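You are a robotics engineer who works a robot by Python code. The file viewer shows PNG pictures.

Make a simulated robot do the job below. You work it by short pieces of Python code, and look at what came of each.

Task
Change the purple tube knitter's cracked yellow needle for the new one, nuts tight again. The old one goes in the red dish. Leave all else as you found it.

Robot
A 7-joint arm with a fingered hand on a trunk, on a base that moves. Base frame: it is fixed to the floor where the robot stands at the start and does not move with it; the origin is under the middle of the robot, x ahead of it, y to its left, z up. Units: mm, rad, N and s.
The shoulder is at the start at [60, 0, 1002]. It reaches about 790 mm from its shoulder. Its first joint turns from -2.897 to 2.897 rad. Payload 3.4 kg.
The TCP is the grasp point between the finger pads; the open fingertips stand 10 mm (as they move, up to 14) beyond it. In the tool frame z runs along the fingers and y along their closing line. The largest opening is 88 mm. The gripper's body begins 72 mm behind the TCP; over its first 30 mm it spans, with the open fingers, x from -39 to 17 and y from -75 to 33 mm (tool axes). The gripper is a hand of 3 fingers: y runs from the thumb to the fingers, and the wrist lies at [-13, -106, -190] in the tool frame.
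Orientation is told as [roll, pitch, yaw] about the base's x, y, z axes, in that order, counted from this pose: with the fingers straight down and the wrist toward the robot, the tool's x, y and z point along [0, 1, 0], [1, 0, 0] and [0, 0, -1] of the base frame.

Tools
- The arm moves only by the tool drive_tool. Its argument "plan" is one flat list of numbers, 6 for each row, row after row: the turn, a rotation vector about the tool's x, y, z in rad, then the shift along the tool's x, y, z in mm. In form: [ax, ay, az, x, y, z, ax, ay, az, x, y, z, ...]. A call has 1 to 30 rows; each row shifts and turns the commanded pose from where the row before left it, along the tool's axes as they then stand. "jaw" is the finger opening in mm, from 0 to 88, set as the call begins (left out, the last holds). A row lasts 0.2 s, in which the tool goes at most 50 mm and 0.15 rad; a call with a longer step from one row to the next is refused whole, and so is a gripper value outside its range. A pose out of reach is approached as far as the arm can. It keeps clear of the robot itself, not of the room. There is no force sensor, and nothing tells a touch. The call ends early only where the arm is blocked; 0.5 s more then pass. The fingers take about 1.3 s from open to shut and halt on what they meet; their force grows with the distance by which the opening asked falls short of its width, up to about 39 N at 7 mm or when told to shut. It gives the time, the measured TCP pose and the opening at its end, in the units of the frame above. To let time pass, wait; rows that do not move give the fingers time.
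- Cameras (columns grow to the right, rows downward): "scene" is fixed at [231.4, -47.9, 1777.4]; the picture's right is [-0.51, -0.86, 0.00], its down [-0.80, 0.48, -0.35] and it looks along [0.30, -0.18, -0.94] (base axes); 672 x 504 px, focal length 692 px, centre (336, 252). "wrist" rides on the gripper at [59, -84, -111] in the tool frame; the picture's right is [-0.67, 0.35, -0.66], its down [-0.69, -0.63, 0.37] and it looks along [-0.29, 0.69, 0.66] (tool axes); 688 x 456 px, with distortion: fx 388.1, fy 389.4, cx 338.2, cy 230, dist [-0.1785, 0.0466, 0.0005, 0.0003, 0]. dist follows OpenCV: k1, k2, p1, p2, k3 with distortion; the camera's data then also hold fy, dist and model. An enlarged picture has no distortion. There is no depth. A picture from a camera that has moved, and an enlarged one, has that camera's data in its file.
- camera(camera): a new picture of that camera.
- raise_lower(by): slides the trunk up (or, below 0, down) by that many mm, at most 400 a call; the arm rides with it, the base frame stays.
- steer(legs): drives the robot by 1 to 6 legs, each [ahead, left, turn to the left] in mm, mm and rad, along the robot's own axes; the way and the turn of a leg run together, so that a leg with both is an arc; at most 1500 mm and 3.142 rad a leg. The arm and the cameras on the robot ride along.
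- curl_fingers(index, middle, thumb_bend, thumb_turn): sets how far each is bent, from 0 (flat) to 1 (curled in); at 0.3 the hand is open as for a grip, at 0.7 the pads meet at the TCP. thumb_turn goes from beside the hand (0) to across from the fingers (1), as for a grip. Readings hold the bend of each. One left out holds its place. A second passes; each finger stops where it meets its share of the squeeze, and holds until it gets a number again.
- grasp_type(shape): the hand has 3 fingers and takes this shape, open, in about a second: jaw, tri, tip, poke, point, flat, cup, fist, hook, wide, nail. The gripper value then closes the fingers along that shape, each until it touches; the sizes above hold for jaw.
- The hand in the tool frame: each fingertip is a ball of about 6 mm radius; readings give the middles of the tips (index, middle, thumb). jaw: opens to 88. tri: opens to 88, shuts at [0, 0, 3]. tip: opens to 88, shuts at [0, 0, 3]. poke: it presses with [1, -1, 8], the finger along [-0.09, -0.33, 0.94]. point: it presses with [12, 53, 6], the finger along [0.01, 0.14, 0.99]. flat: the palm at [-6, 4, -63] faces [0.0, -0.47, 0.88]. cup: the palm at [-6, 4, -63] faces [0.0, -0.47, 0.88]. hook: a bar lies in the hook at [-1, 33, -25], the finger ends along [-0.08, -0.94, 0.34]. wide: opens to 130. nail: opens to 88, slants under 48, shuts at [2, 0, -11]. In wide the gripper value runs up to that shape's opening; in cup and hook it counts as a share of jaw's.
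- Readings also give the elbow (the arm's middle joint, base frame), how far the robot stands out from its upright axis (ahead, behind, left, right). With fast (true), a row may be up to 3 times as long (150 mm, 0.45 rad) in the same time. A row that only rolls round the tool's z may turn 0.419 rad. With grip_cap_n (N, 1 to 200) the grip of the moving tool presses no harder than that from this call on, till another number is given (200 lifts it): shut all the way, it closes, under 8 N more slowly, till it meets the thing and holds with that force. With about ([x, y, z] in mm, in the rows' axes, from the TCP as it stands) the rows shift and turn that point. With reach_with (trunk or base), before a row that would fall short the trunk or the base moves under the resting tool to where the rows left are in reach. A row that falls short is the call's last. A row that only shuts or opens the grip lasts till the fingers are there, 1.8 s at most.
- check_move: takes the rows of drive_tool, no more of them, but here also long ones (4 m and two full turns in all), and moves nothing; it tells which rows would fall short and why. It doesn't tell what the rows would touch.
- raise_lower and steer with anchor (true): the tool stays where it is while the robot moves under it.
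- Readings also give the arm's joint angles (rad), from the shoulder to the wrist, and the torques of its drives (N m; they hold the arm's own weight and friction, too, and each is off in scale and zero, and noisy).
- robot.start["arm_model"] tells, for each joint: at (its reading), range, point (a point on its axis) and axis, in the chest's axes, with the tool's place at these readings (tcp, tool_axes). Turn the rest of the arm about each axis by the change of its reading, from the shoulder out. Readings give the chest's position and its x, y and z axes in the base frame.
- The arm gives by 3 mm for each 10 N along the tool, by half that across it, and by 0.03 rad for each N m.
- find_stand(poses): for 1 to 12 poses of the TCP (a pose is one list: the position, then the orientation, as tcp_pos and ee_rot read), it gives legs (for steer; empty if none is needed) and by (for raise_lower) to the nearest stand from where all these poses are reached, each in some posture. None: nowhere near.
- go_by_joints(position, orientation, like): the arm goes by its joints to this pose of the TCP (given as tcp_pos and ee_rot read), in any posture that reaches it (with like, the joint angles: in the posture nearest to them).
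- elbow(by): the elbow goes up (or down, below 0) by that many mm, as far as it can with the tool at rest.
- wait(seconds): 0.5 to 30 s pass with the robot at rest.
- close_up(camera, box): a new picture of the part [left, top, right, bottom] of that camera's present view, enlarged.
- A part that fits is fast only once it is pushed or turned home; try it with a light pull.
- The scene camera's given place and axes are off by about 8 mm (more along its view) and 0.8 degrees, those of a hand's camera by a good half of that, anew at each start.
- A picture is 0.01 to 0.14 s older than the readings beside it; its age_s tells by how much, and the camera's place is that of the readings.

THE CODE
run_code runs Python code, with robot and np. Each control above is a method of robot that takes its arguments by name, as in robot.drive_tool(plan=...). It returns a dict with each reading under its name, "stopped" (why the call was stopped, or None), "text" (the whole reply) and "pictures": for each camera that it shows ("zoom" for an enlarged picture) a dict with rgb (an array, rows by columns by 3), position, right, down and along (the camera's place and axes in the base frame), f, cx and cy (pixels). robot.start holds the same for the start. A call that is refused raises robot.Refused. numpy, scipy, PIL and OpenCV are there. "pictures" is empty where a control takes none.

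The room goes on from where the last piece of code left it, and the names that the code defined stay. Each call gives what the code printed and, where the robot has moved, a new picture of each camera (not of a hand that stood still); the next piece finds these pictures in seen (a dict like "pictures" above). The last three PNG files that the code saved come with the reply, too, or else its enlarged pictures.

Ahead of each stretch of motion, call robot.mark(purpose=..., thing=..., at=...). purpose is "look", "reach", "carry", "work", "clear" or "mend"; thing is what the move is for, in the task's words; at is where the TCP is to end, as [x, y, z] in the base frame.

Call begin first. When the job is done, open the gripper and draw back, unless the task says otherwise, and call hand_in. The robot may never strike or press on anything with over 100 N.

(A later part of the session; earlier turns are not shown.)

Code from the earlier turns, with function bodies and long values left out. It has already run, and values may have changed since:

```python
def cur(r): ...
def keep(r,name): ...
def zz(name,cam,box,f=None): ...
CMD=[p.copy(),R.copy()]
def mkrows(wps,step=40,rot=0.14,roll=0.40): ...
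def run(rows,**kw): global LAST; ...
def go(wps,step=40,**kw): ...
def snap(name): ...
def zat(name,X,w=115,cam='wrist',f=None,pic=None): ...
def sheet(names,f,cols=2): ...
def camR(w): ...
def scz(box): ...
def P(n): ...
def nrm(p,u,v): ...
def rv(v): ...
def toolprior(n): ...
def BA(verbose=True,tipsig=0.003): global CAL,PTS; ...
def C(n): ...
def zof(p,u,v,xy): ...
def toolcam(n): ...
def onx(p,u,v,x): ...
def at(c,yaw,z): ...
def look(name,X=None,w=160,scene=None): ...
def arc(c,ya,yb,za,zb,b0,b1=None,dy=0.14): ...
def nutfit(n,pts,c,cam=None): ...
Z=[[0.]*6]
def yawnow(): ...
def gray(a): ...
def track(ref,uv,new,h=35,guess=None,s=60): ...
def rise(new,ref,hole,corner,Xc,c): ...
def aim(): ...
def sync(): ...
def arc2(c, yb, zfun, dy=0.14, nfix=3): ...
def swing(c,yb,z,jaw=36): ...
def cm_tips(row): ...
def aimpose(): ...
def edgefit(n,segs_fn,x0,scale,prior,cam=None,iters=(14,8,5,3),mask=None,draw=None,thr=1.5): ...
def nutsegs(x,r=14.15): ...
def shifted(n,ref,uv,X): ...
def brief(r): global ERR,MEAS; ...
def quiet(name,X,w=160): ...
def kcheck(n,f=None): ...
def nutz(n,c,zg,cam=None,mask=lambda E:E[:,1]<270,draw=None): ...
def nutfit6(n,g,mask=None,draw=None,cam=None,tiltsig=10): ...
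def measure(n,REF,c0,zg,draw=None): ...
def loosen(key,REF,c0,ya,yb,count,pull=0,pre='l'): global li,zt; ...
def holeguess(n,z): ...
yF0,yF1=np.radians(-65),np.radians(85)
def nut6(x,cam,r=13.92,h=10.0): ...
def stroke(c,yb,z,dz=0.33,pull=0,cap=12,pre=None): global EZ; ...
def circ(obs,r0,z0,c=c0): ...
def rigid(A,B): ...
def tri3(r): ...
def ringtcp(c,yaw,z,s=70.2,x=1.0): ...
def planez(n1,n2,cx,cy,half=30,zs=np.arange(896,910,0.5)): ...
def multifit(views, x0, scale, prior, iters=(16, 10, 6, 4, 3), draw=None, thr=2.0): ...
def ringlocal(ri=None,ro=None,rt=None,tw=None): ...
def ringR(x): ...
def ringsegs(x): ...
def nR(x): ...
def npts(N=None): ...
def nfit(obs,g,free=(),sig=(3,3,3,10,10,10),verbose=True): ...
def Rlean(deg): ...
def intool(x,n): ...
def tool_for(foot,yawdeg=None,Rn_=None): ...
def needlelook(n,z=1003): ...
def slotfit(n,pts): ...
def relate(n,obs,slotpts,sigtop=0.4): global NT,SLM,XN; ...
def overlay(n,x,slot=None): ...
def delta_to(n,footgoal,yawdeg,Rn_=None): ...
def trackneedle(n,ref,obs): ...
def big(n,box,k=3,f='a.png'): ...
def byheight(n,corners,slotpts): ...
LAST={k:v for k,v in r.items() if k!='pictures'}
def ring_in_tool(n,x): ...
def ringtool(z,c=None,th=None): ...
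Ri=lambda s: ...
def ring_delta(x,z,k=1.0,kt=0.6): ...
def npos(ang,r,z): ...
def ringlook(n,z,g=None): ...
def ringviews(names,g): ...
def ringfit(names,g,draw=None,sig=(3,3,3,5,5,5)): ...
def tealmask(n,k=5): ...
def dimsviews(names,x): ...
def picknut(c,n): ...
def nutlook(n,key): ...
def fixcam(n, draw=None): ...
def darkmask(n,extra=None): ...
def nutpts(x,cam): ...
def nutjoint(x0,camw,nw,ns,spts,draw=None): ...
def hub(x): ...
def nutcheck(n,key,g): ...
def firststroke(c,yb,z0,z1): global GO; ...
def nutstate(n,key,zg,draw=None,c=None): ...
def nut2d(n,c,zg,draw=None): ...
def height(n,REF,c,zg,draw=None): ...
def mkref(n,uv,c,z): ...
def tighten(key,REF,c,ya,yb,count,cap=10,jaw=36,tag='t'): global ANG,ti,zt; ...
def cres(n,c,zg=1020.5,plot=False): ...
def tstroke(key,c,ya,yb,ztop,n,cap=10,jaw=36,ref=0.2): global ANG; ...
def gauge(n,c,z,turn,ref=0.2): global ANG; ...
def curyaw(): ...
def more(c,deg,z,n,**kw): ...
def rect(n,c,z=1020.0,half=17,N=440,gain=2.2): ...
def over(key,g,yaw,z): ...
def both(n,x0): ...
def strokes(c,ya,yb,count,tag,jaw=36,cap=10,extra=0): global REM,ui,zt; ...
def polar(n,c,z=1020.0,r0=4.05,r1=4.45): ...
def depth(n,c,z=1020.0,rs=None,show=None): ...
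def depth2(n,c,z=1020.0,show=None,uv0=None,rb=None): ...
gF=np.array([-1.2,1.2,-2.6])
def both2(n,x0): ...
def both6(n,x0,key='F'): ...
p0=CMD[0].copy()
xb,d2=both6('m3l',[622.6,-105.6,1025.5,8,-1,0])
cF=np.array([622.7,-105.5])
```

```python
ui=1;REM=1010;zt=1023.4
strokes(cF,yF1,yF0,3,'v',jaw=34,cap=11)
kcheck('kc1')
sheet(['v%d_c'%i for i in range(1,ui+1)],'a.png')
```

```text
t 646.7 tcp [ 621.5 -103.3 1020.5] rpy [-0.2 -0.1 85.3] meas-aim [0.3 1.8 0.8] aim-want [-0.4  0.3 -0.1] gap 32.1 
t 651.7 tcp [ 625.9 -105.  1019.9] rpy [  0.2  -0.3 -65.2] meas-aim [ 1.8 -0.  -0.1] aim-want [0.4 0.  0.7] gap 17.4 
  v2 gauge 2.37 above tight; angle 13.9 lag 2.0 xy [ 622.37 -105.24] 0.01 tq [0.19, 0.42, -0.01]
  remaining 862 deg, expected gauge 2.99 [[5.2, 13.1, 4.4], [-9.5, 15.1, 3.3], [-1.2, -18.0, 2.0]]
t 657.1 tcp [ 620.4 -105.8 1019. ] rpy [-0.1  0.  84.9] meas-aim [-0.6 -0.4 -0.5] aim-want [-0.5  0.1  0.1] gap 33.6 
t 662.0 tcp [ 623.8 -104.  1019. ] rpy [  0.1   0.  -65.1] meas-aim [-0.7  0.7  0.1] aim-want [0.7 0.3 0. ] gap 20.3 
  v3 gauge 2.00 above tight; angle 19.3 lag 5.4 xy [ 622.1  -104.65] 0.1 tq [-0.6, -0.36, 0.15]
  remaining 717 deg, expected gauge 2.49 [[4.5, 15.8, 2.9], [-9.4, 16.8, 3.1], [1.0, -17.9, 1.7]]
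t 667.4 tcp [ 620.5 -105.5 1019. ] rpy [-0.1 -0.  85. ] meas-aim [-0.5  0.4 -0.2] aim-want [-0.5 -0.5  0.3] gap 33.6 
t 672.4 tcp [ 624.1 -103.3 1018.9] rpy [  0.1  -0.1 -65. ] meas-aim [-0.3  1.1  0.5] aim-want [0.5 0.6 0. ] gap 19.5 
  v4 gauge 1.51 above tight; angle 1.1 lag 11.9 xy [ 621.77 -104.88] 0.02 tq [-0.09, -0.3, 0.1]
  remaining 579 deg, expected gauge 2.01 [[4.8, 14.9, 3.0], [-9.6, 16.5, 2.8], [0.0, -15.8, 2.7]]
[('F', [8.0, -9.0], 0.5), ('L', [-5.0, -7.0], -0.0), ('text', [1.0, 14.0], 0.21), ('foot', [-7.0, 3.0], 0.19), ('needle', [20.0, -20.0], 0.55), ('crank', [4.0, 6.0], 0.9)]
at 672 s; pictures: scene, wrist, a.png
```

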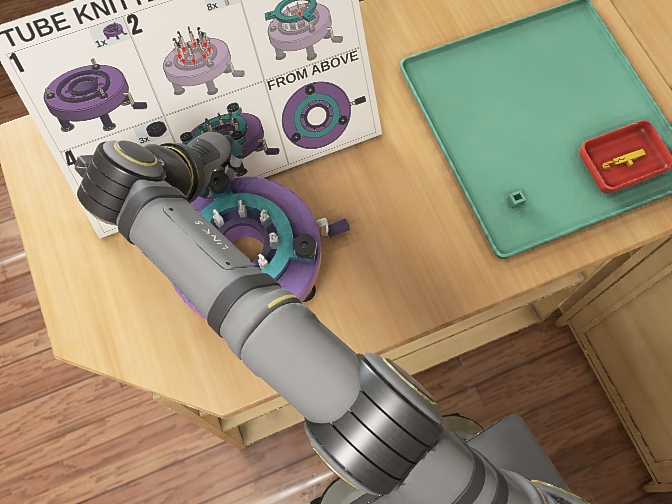

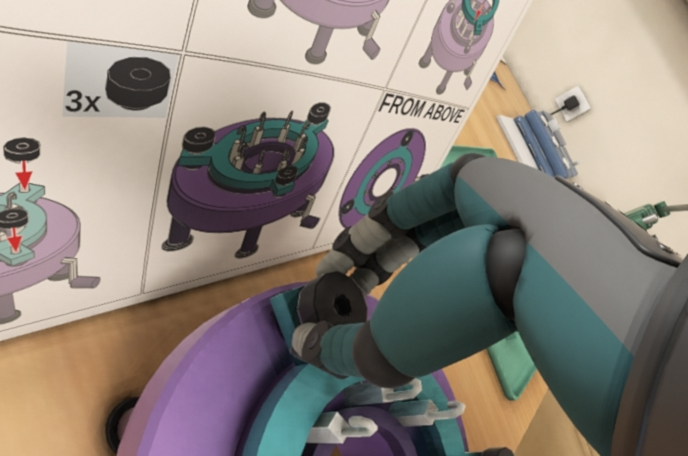

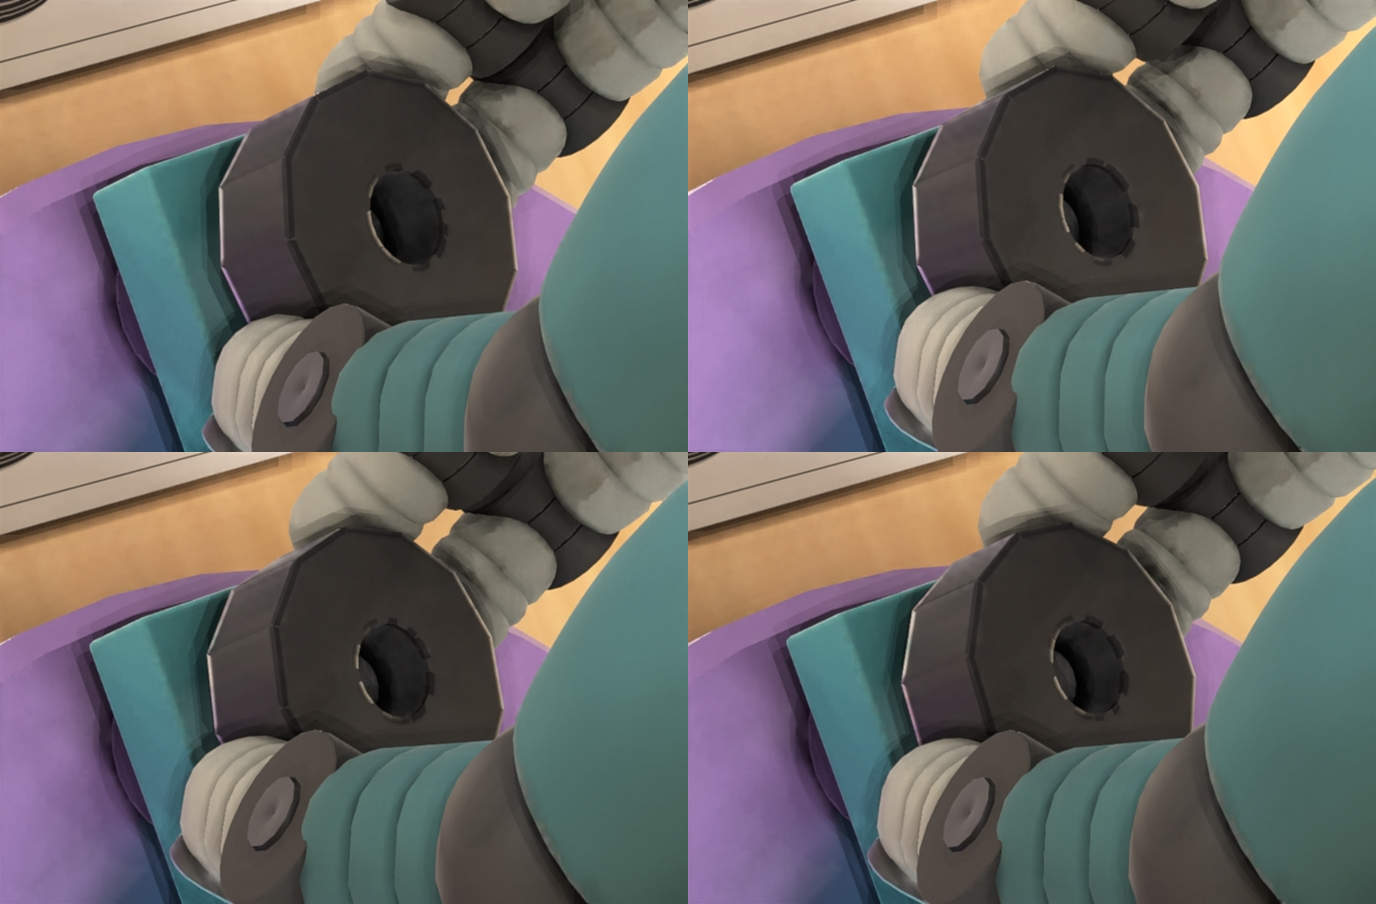

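```python
cF=np.array([622.2,-105.5])
strokes(cF,yF1,yF0,3,'v',jaw=34,cap=11)
kcheck('kc1')
for n in ['v5_c','v6_c','v7_c','f1_c']:print(n,depth2(n,cF if n[0]=='v' else np.array([621.8,-103]),rb=4.0))
sheet([rect('v%d_c'%i,cF,1021,half=8) for i in range(4,ui+1)]+[rect('f1_c',np.array([621.8,-103]),1020,half=8)],'a.png',cols=3)
```

```text
t 678.0 tcp [ 620.7 -106.7 1019.6] rpy [ 0.2 -0.1 84.8] meas-aim [ 0.4 -0.6  1.1] aim-want [-0.7 -0.7  0.1] gap 32.0 
t 683.2 tcp [ 622.3 -104.3 1020.2] rpy [  0.   -0.3 -64.8] meas-aim [-1.1 -0.   1.5] aim-want [0.  0.7 0.8] gap 20.1 
  v5 gauge 1.04 above tight; angle 4.4 lag 3.2 xy [ 621.81 -106.44] 0.13 tq [-0.15, -0.34, 0.14]
  remaining 432 deg, expected gauge 1.50 [[5.7, 15.3, 2.7], [-8.8, 16.2, 3.0], [0.2, -16.7, 2.5]]
t 688.6 tcp [ 621.5 -105.7 1018.6] rpy [-0.1  0.  84.9] meas-aim [ 0.4 -0.   0.9] aim-want [ 0.1 -0.3 -0.2] gap 33.2 
t 693.6 tcp [ 622.6 -104.1 1018.1] rpy [  0.5  -0.1 -64.9] meas-aim [-1.4  0.2  0.2] aim-want [0.7 0.7 0.5] gap 19.0 
  v6 gauge 0.46 above tight; angle 9.0 lag 4.6 xy [ 622.32 -104.42] 0.02 tq [-0.35, -0.57, 0.18]
  remaining 287 deg, expected gauge 1.00 [[4.3, 16.2, 3.8], [-9.9, 16.3, 3.3], [-0.5, -16.5, 2.5]]
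t 699.1 tcp [ 620.7 -105.5 1018. ] rpy [-0.2  0.1 85. ] meas-aim [0.9 0.7 0.7] aim-want [-1.2 -0.7 -0.1] gap 32.4 
t 704.7 tcp [ 624.7 -104.5 1017.9] rpy [ -0.1   0.1 -65. ] meas-aim [ 0.7 -0.3  0.5] aim-want [0.7 0.8 0.5] gap 20.5 
  v7 gauge -0.00 above tight; angle 10.7 lag 1.7 xy [ 622.49 -106.5 ] 0.05 tq [-0.58, -0.2, 0.07]
  remaining 139 deg, expected gauge 0.48 [[5.0, 14.7, 2.7], [-9.4, 17.3, 3.1], [0.6, -15.7, 2.3]]
[('F', [8.0, -8.0], 0.67), ('L', [20.0, 20.0], -0.01), ('text', [11.0, 0.0], 0.21), ('foot', [-4.0, 3.0], 0.22), ('needle', [-3.0, 4.0], 0.52), ('crank', [4.0, 6.0], 0.9)]
v5_c depth 4.41 rb 4.00 sd 0.13 0.07
v6_c depth 3.57 rb 4.00 sd 0.07 0.02
v7_c depth 3.06 rb 4.00 sd 0.11 0.02
f1_c depth 2.86 rb 4.00 sd 0.10 0.02
at 705 s; pictures: scene, wrist, a.png
```

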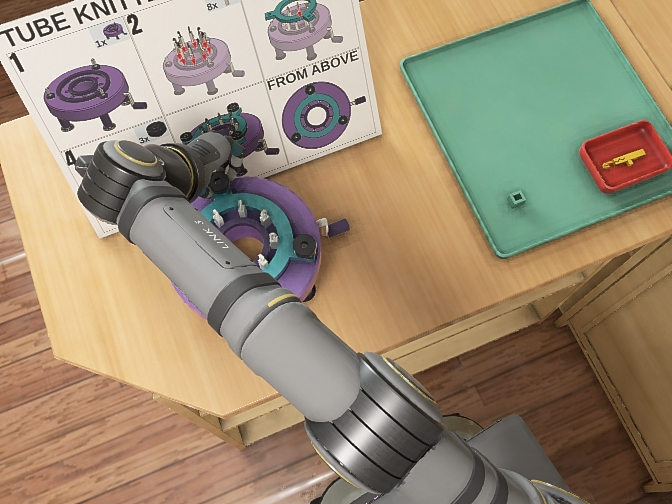

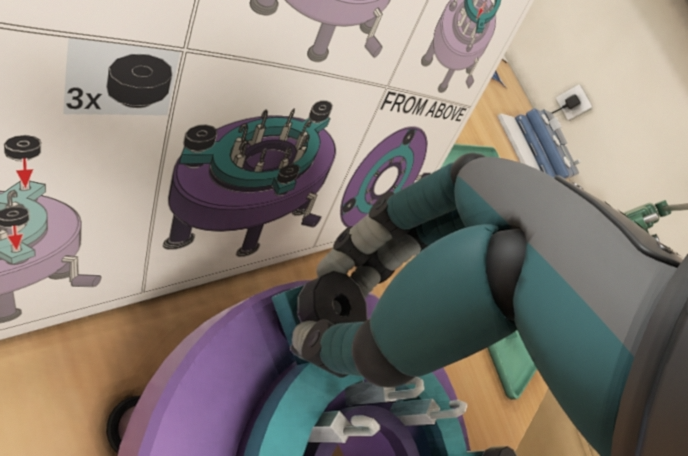

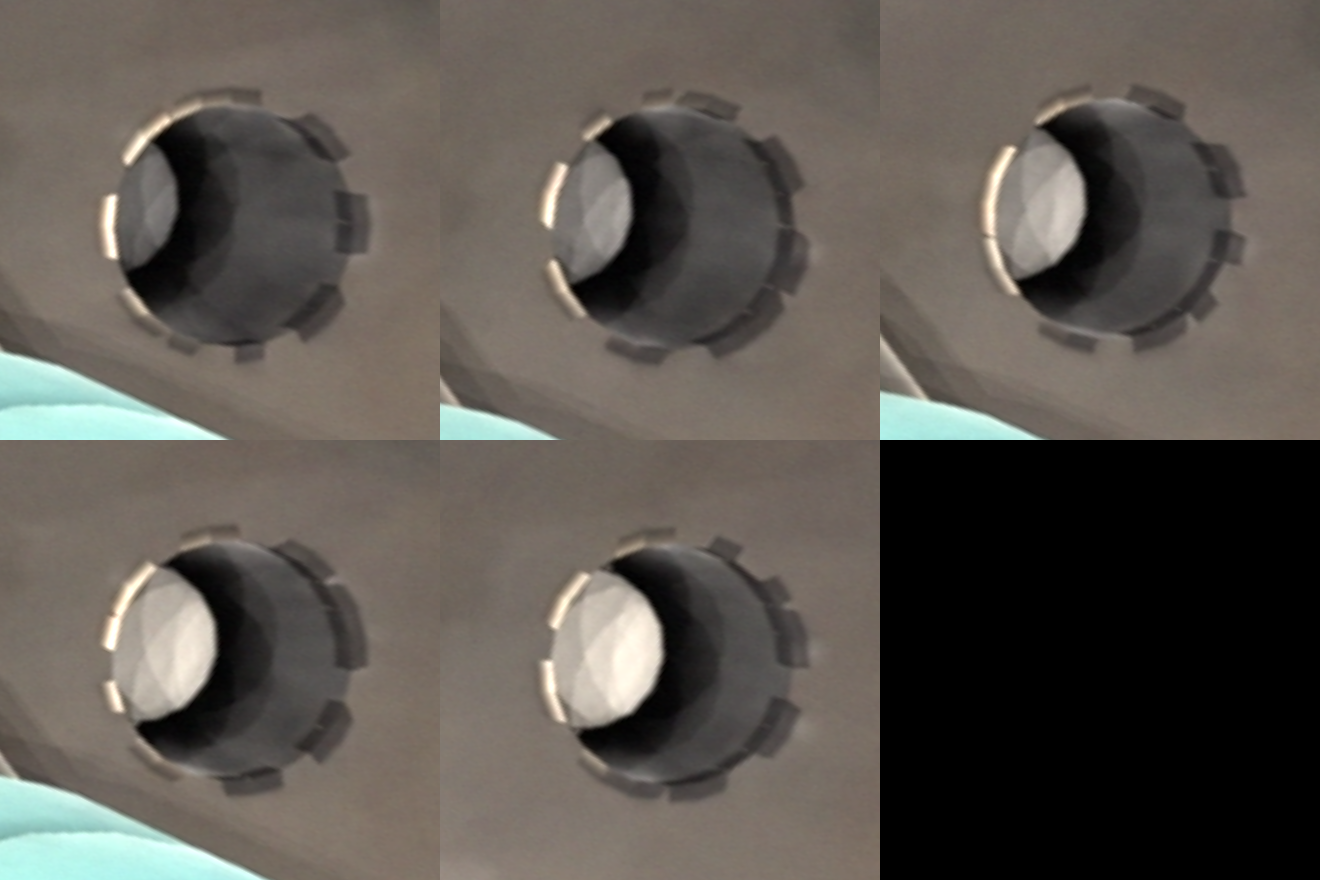

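```python
swing(cF,yF1,1016.3,jaw=34)
stroke(cF,np.radians(10),1016.3,dz=-0.2,cap=18)
gauge('v8a',cF,1020,75);print(LAST['fingertips'],depth2('v8a_c',cF,rb=4.0))
kcheck('kc1')
sheet([rect(n,cF,1020,half=8) for n in ['v7_c','v8a_c']]+['v8a_c'],'a.png',cols=2)
```

```text
t 710.8 tcp [ 621.6 -107.2 1016.5] rpy [-0.1  0.1 84.7] meas-aim [ 0.7 -2.1  0.4] aim-want [-0.1  0.3 -0.3] gap 32.2 
t 714.0 tcp [ 620.6 -103.8 1016.9] rpy [0.  0.2 9.9] meas-aim [-1.7  0.7  0.5] aim-want [ 0.3 -0.1  0.3] gap 19.8 
  v8a gauge 0.03 above tight; angle 3.0 lag 7.2 xy [ 622.24 -105.45] 0.07 tq [-0.34, -0.6, 0.02]
[[6.2, 14.9, 2.8], [-9.5, 15.6, 3.0], [0.4, -16.2, 1.5]] depth 2.89 rb 4.00 sd 0.11 0.03
[('F', [-4.0, -20.0], 0.18), ('L', [-5.0, -10.0], 0.98), ('text', [-9.0, -5.0], 0.95), ('foot', [-7.0, -8.0], 0.99), ('needle', [-20.0, 20.0], 0.74), ('crank', [-20.0, 20.0], 0.23)]
at 714 s; pictures: scene, wrist, a.png
```

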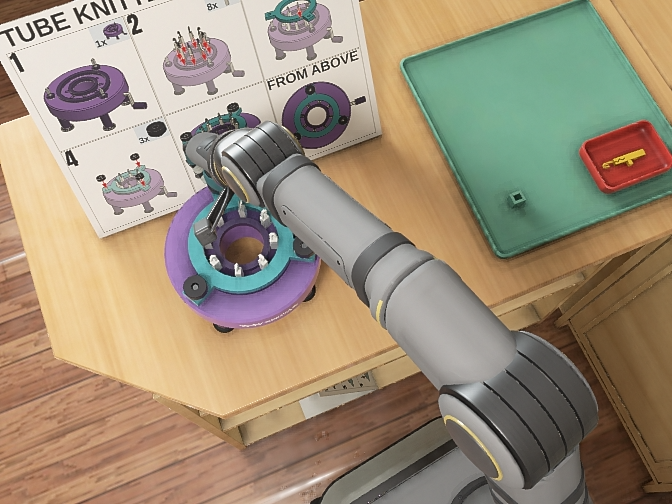

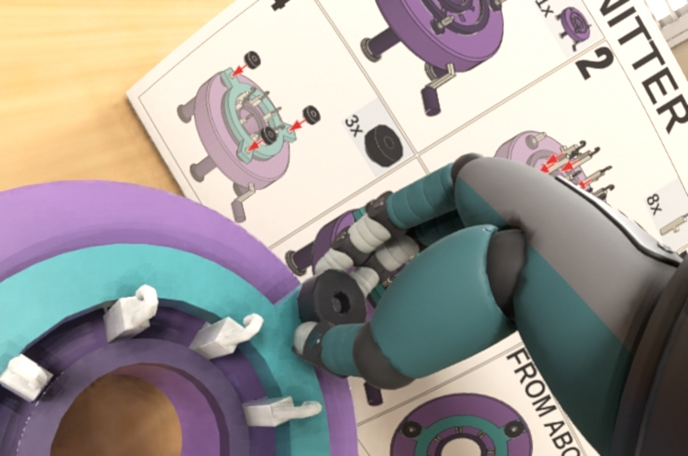

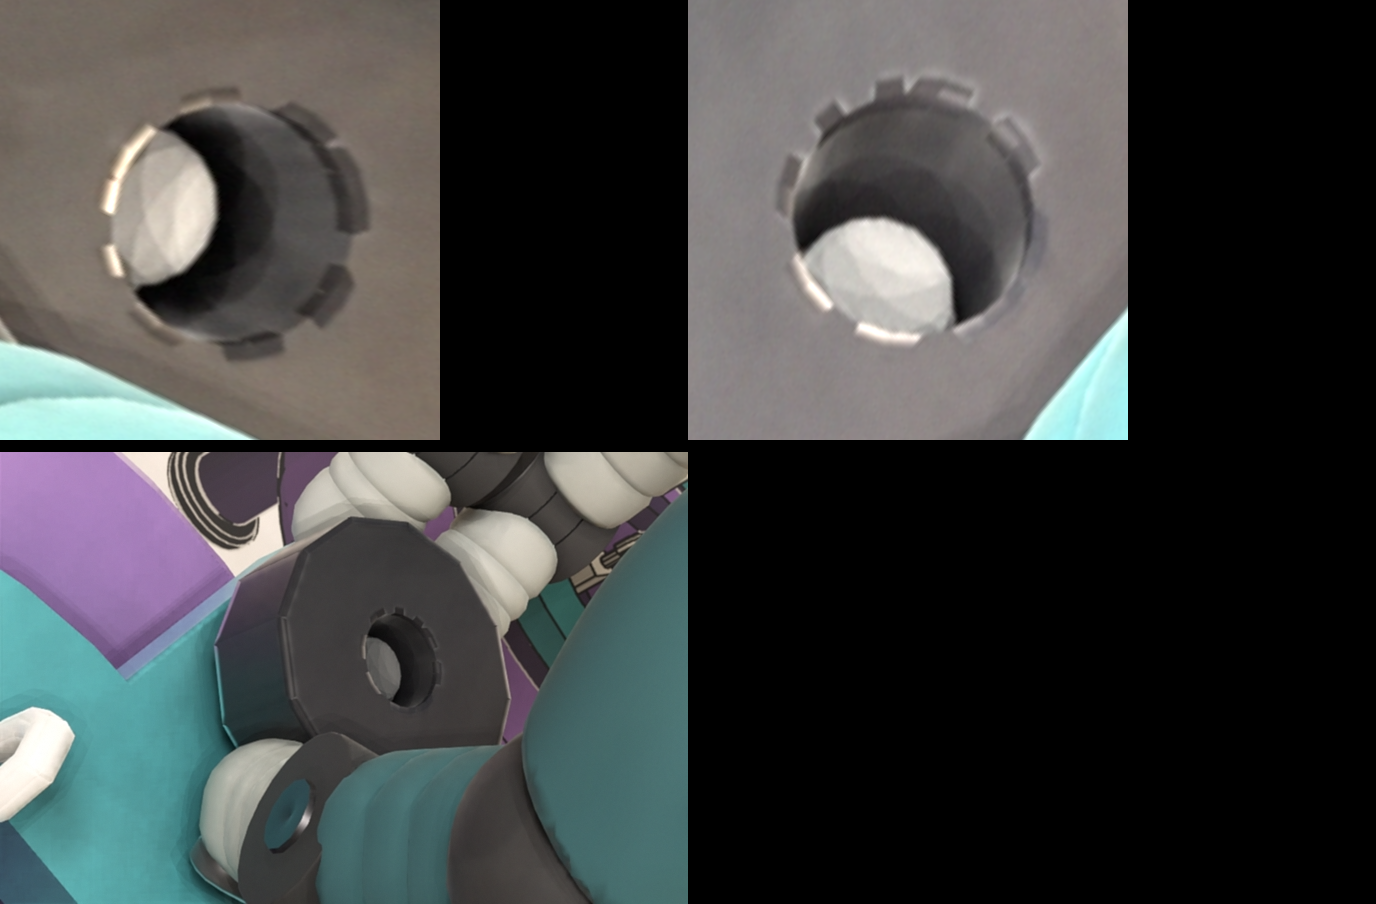

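```python
more(cF,35,1016.2,'v8b',jaw=0,grip_cap_n=22);print(LAST['fingertips'],depth2('v8b_c',cF,rb=4.0))
kcheck('kc1')
sheet([rect(n,cF,1020,half=8) for n in ['v8a_c','v8b_c']]+['v8b_c'],'a.png',cols=2)
```

```text
t 715.7 tcp [ 623.1 -103.4 1016.3] rpy [  0.1  -0.1 -24.7] meas-aim [0.1 0.9 0.1] aim-want [0.3 0.1 0. ] gap 16.9 
  v8b gauge -0.23 above tight; angle 5.6 lag 7.6 xy [ 622.19 -105.88] 0.01 tq [-0.6, -0.08, 0.14]
[[5.8, 14.0, 3.0], [-9.5, 15.6, 3.0], [-2.2, -16.6, 2.1]] depth 2.85 rb 4.00 sd 0.10 0.02
[('F', [20.0, 4.0], 0.33), ('L', [-6.0, -12.0], 0.99), ('text', [-10.0, -5.0], 0.93), ('foot', [-7.0, -9.0], 0.99), ('needle', [-20.0, 12.0], 0.76), ('crank', [5.0, 6.0], 0.97)]
at 716 s; pictures: scene, wrist, a.png
```

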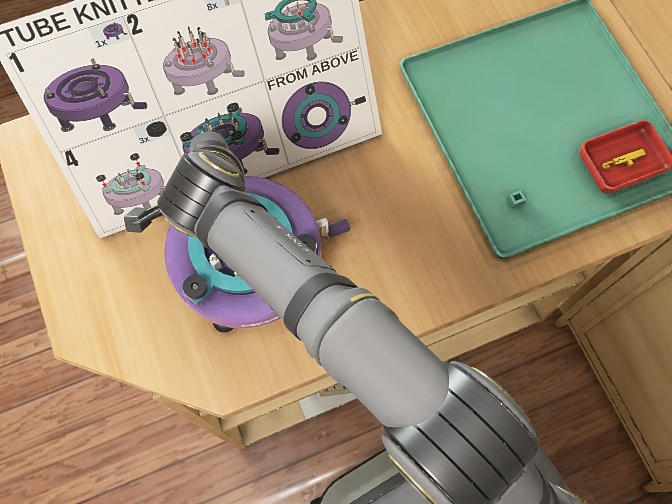

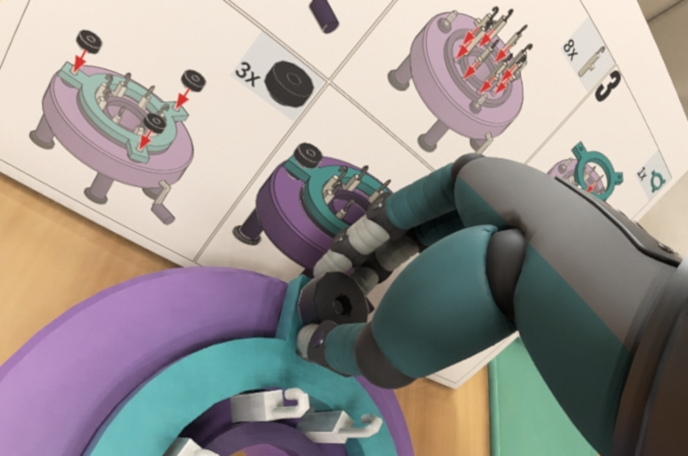

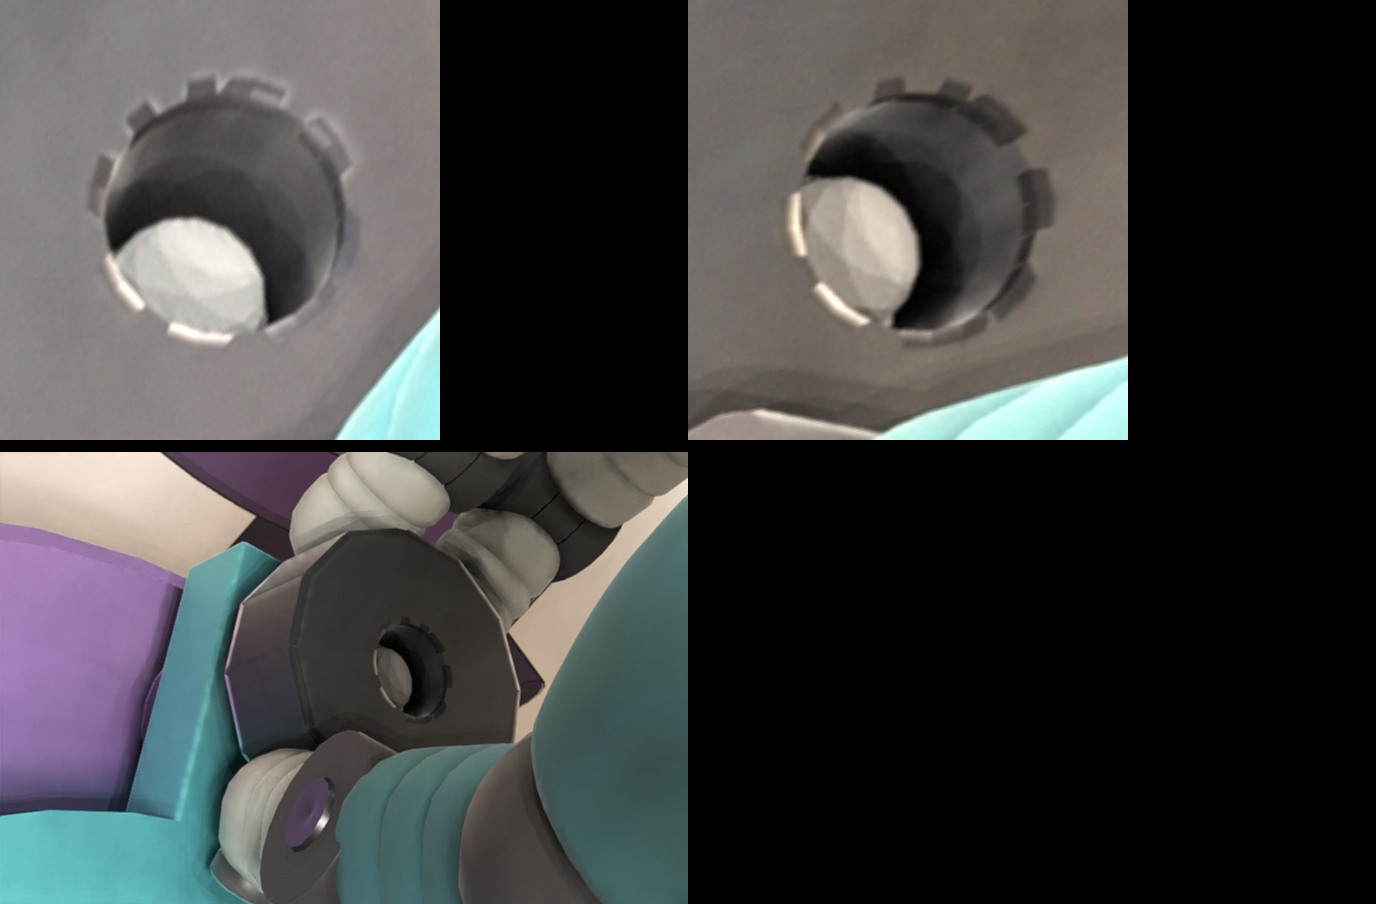

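```python
more(cF,25,1016.2,'v8c');print(LAST['fingertips'],depth2('v8c_c',cF,rb=4.0))
kcheck('kc1')
sheet([rect(n,cF,1020,half=8) for n in ['v8b_c','v8c_c']]+['v8c_c'],'a.png',cols=2)
```

```text
t 717.0 tcp [ 624.5 -103.7 1016.1] rpy [  0.3  -0.  -49.7] meas-aim [ 1.6  1.1 -0.1] aim-want [-0.3 -0.1  0. ] gap 17.2 
  v8c gauge -0.20 above tight; angle 12.0 lag 1.4 xy [ 622.69 -105.95] 0.01 tq [-0.35, 0.52, 0.14]
[[5.8, 14.0, 3.0], [-10.2, 17.2, 3.0], [-0.4, -15.4, 2.1]] depth 2.84 rb 4.00 sd 0.08 0.02
[('F', [4.0, 20.0], 0.21), ('L', [-7.0, -12.0], 0.14), ('text', [0.0, -18.0], 0.1), ('foot', [-7.0, -9.0], 0.99), ('needle', [17.0, 6.0], 0.63), ('crank', [5.0, 8.0], 0.94)]
at 717 s; pictures: scene, wrist, a.png
```

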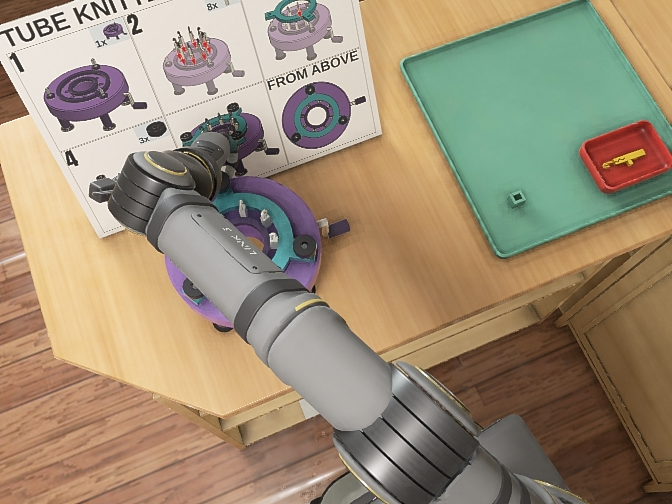

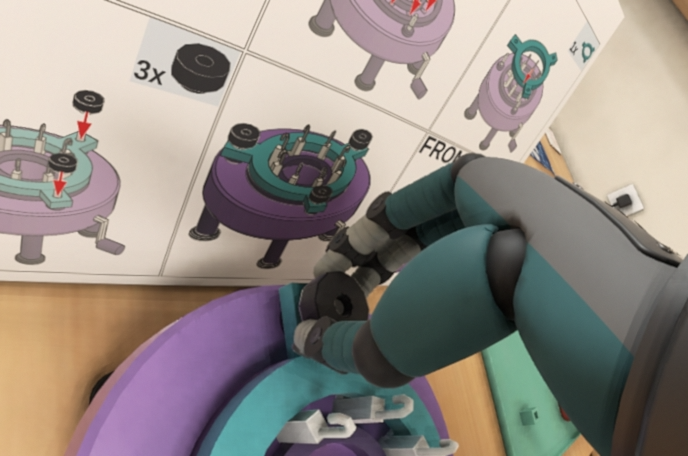

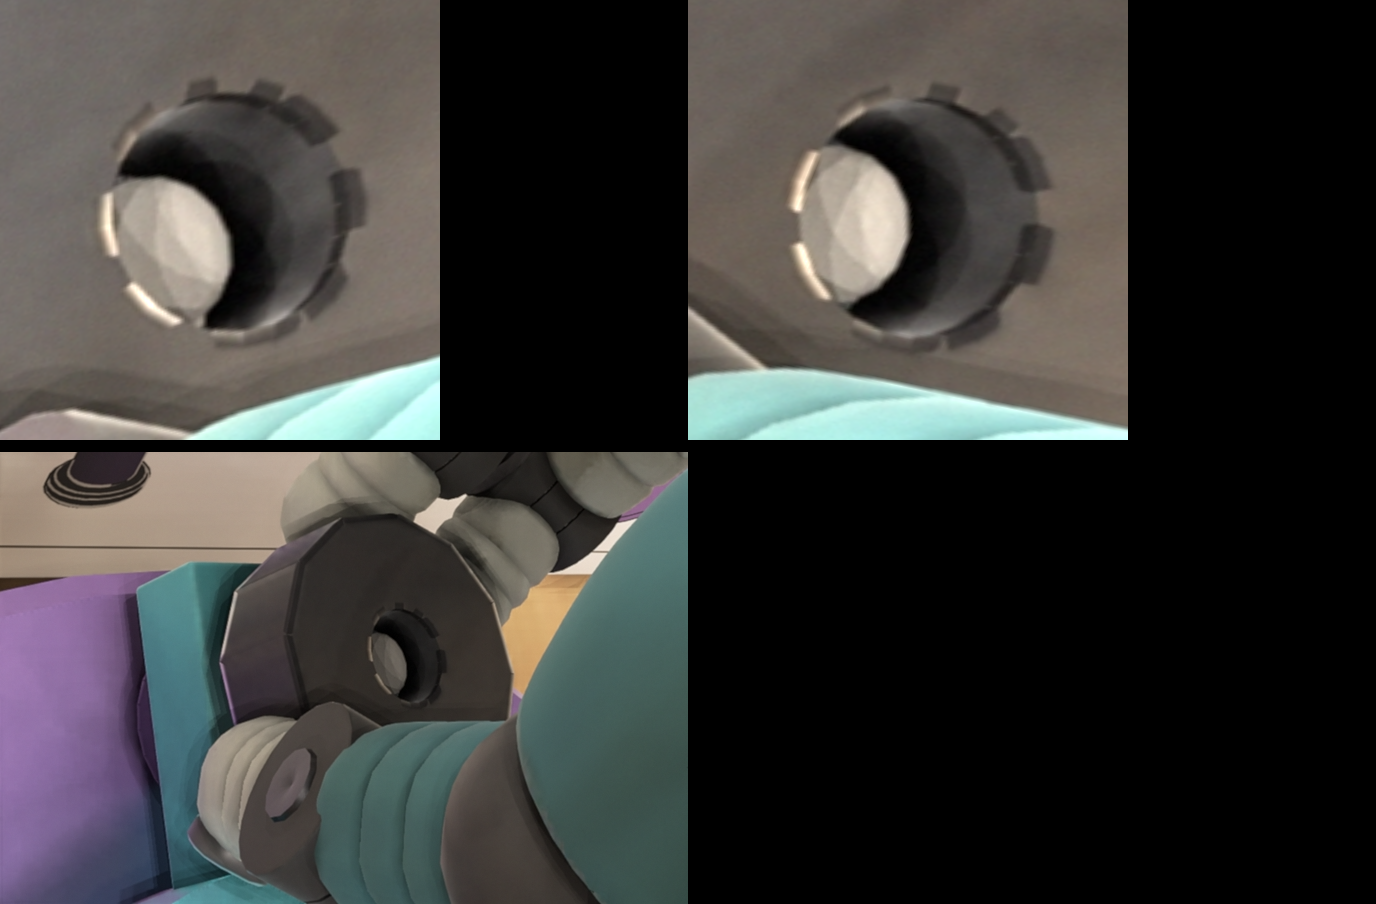

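```python
more(cF,15,1016.2,'v8d');print(LAST['fingertips'],depth2('v8d_c',cF,rb=4.0))
kcheck('kc1')
sheet([rect(n,cF,1020,half=8) for n in ['v8c_c','v8d_c']]+[rect('f1_c',np.array([621.8,-103]),1020,half=8)],'a.png',cols=3)
```

```text
t 717.9 tcp [ 625.2 -103.9 1017.8] rpy [  0.3  -0.2 -64.5] meas-aim [2.1 1.  1.6] aim-want [-0.2  0.1 -0. ] gap 17.5 
  v8d gauge -0.27 above tight; angle 0.7 lag 3.7 xy [ 622.61 -107.79] 0.07 tq [0.03, 0.97, 0.13]
[[5.8, 14.0, 3.0], [-10.2, 17.2, 3.0], [-0.9, -14.4, 2.0]] depth 2.71 rb 4.00 sd 0.11 0.03
[('F', [12.0, -10.0], 0.54), ('L', [-13.0, -13.0], -0.02), ('text', [4.0, 13.0], 0.21), ('foot', [-5.0, 3.0], 0.18), ('needle', [2.0, 8.0], 0.53), ('crank', [7.0, 9.0], 0.9)]
at 718 s; pictures: scene, wrist, a.png
```

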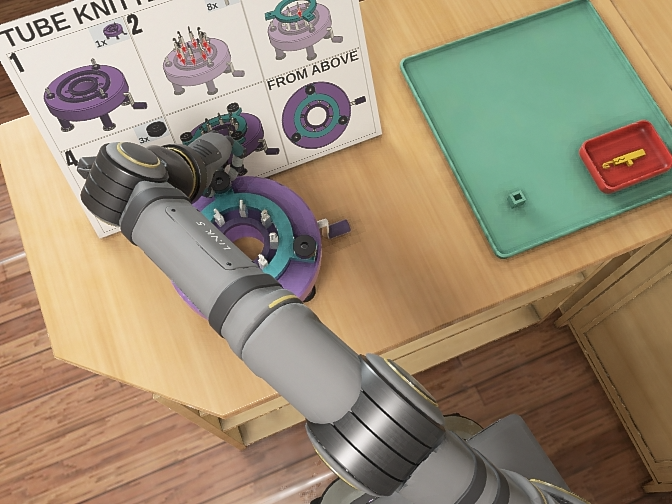

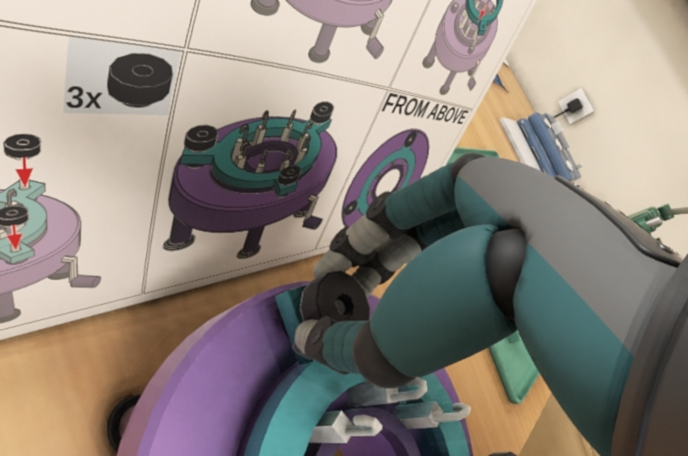

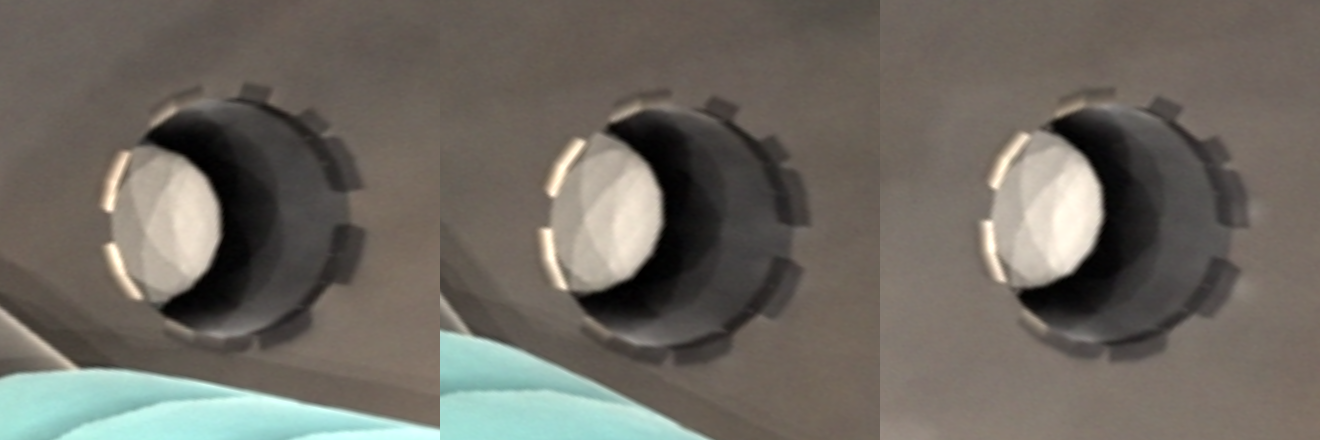

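```python
cF=np.array([622.4,-107.4])
swing(cF,np.radians(22),1016.2,jaw=35)
gauge('v9o',cF,1020,0);print(LAST['fingertips'])
stroke(cF,np.radians(-12),1016.2,dz=0,cap=22)
gauge('v9a',cF,1020,34);print(LAST['fingertips'],depth2('v9a_c',cF,rb=4.0))
kcheck('kc1')
sheet([rect(n,cF,1020,half=8) for n in ['v9o_c','v9a_c']]+[rect('f1_c',np.array([621.8,-103]),1020,half=8)],'a.png',cols=3)
```

```text
t 721.7 tcp [ 621.  -106.4 1017.3] rpy [-0.1 -0.2 22.1] meas-aim [-0.5 -0.5  1.3] aim-want [-0.4  0.3 -0.2] gap 35.2 
  v9o gauge -0.04 above tight; angle 0.6 lag -0.1 xy [ 622.12 -107.54] 0.07 tq [0.16, -0.26, 0.01]
[[4.6, 24.0, 2.8], [-9.8, 24.7, 3.4], [-0.4, -24.6, 2.2]]
t 724.6 tcp [ 622.5 -106.5 1016.7] rpy [  0.2  -0.1 -11.8] meas-aim [-0.1  0.3  0.1] aim-want [-0.1 -0.6  0.3] gap 17.1 
  v9a gauge -0.17 above tight; angle 22.9 lag -3.6 xy [ 621.94 -108.7 ] 0.09 tq [-0.39, -0.1, 0.24]
[[4.6, 14.3, 2.8], [-9.3, 15.5, 3.2], [-5.7, -17.1, 1.8]] depth 2.79 rb 4.00 sd 0.09 0.03
[('F', [19.0, 8.0], 0.33), ('L', [-7.0, -15.0], 0.98), ('text', [-13.0, -6.0], 0.91), ('foot', [-9.0, -11.0], 0.99), ('needle', [2.0, -13.0], 0.99), ('crank', [8.0, 9.0], 0.98)]
at 725 s; pictures: scene, wrist, a.png
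```

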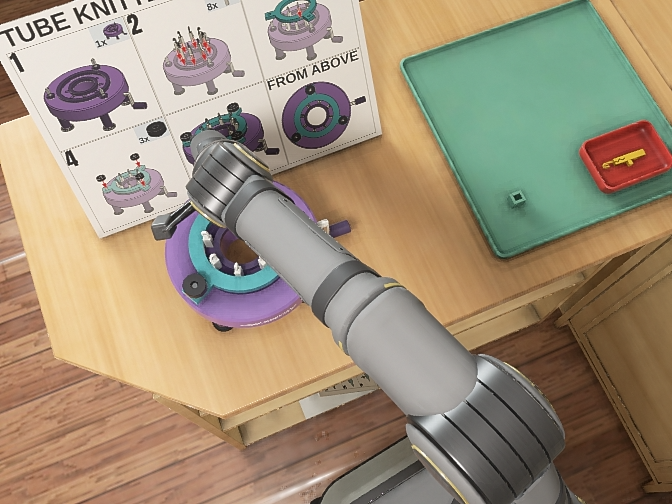

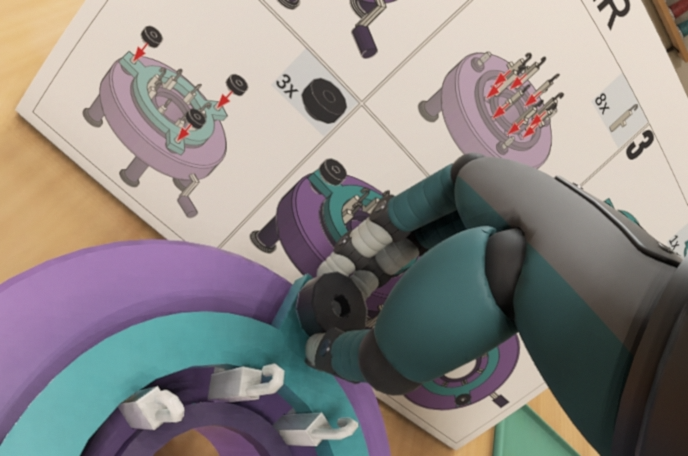

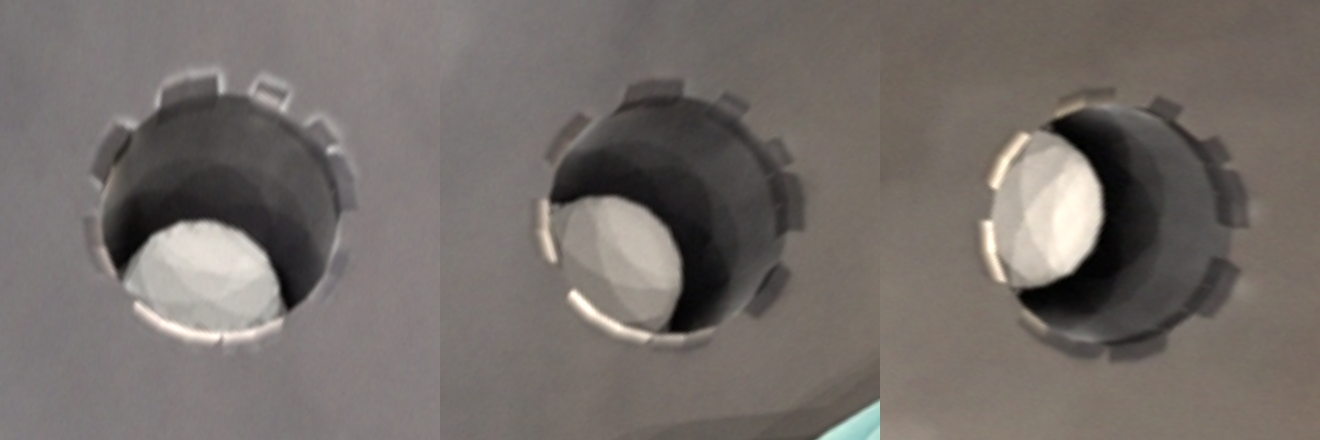

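```python
zat('sL',np.r_[516,-22,1020],w=84,cam='scene');dd=[]
xs,e=multifit([('sL',C('sL'),lambda y:nutsegs([y[0],y[1],1020,y[2]],r=14.05),None)],[517.5,-22.5,6],[1,1,5],lambda y:(y[:2]-[517.5,-22.5])/5,iters=(14,8,5,3),draw=dd,thr=1.5);print(xs,e)
sheet(dd,'a.png',cols=1)
```

```text
[519.09 -21.87   7.41] 0.1
at 725 s; pictures: a.png
```

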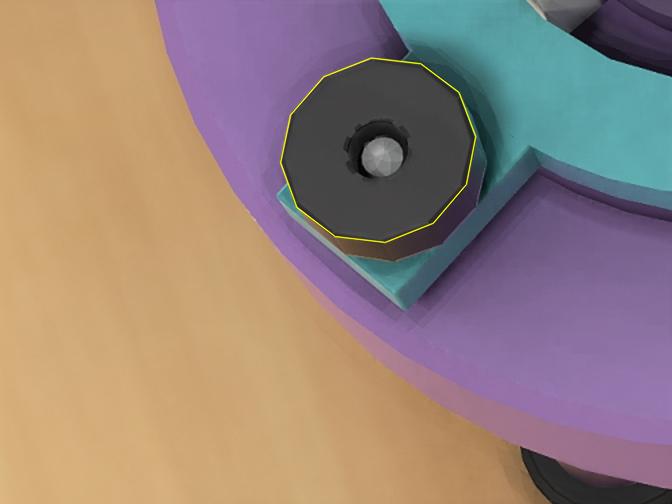

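```python
cL=np.array([518.4,-21.9]);yq=np.radians(80)
robot.mark(purpose="clear",thing="far nut",at=[618,-104,1056])
rows,p_,R_=mkrows([(at(np.array([622.0,-108.3]),np.radians(-12),1028),CMD[1],12),(np.array([618,-104,1056.]),np.radians(-4),20)])
run(Z+rows,jaw=36)
robot.mark(purpose="reach",thing="left nut",at=[float(cL[0]),float(cL[1]),1016.2])
go([([560,-55,1060],np.radians(45),30),(at(cL,yq,1050),yq,25),(at(cL,yq,1032),yq,10)],jaw=38)
quiet('w0',np.r_[cL,1015]);D=[];print(nut2d('w0_c',cL,1020,D),LAST['fingertips'])
sheet(D,'a.png',cols=1)
```

```text
t 726.8 tcp [ 619.4 -102.7 1056.7] rpy [ 0.1 -0.1 -4.1] meas-aim [0.9 1.2 0.5] aim-want [0.6 0.1 0.2] gap 36.0 
t 730.2 tcp [ 516.2  -22.3 1032.3] rpy [-0.   0.1 79.8] meas-aim [-1.  -0.4  0.7] aim-want [-0.  -0.2 -0.4] gap 37.7 
(array([396.51, 210.14]), np.float64(6.560155034488902), array([518.17, -22.  ]), np.float64(0.13)) [[5.1, 24.9, 3.2], [-9.5, 25.2, 3.9], [0.0, -25.2, 1.8]]
at 730 s; pictures: scene, wrist, a.png
```

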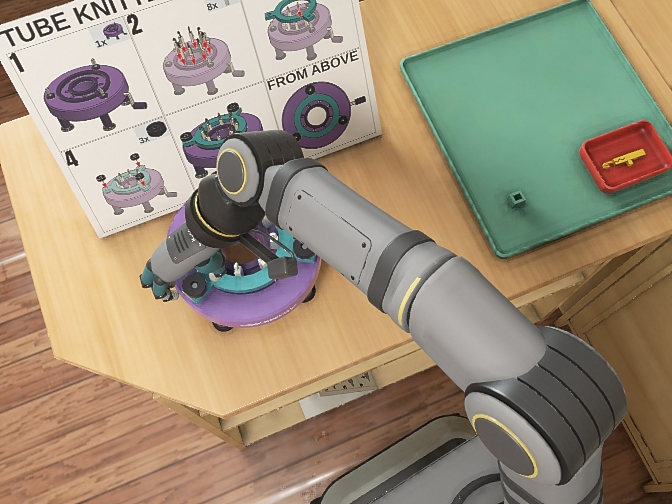

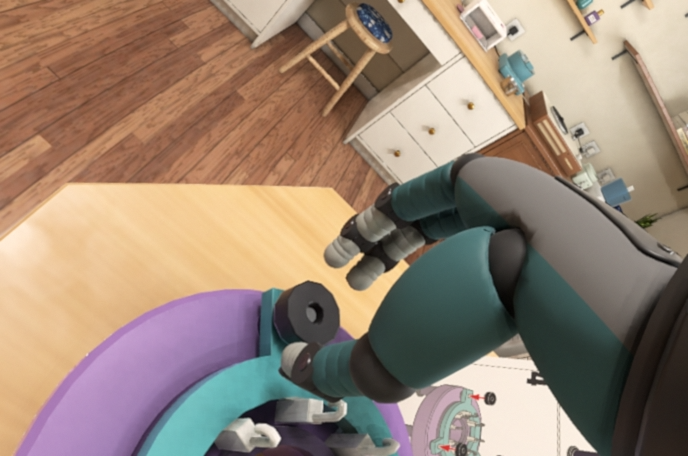

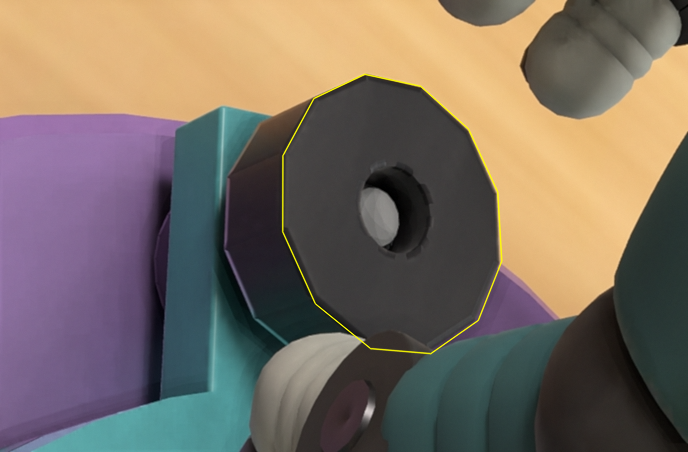

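```python
cL=np.array([518.5,-22.1])
go([(at(cL,yq,1022),yq,6),(at(cL,yq,1016.0),yq,3.2)])
robot.mark(purpose="work",thing="left nut",at=[517.5,-21.4,1016.0])
ANG=6.6
stroke(cL,yq-np.radians(30),1016.0,dz=0,cap=22)
gauge('w1',cL,1020,30);print(LAST['fingertips'],depth2('w1_c',cL,rb=4.0))
kcheck('kc1')
sheet([rect(n,cL,1020,half=8) for n in ['w0_c','w1_c']]+['w1_c'],'a.png',cols=2)
```

```text
t 731.4 tcp [ 516.4  -21.5 1016.4] rpy [ 0.1  0.2 79.7] meas-aim [-1.   0.4  0.5] aim-want [ 0.1 -0.  -0. ] gap 37.7 
t 733.7 tcp [ 515.7  -19.6 1015.9] rpy [ 0.1 -0.1 50.4] meas-aim [-2.   1.5 -0.2] aim-want [0.1 0.3 0.2] gap 14.4 
  w1 gauge 0.06 above tight; angle 3.8 lag -2.8 xy [518.1  -22.35] 0.18 tq [-0.09, -1.05, 0.09]
[[5.9, 8.5, 2.1], [-11.0, 11.1, 3.3], [-4.1, -13.6, 1.1]] depth 2.83 rb 4.00 sd 0.08 0.02
[('F', [13.0, -11.0], 0.98), ('L', [16.0, -15.0], 0.24), ('text', [-20.0, 14.0], 0.39), ('foot', [-9.0, -11.0], 0.99), ('needle', [16.0, -17.0], 0.24), ('crank', [8.0, 9.0], 0.95)]
at 734 s; pictures: scene, wrist, a.png
```

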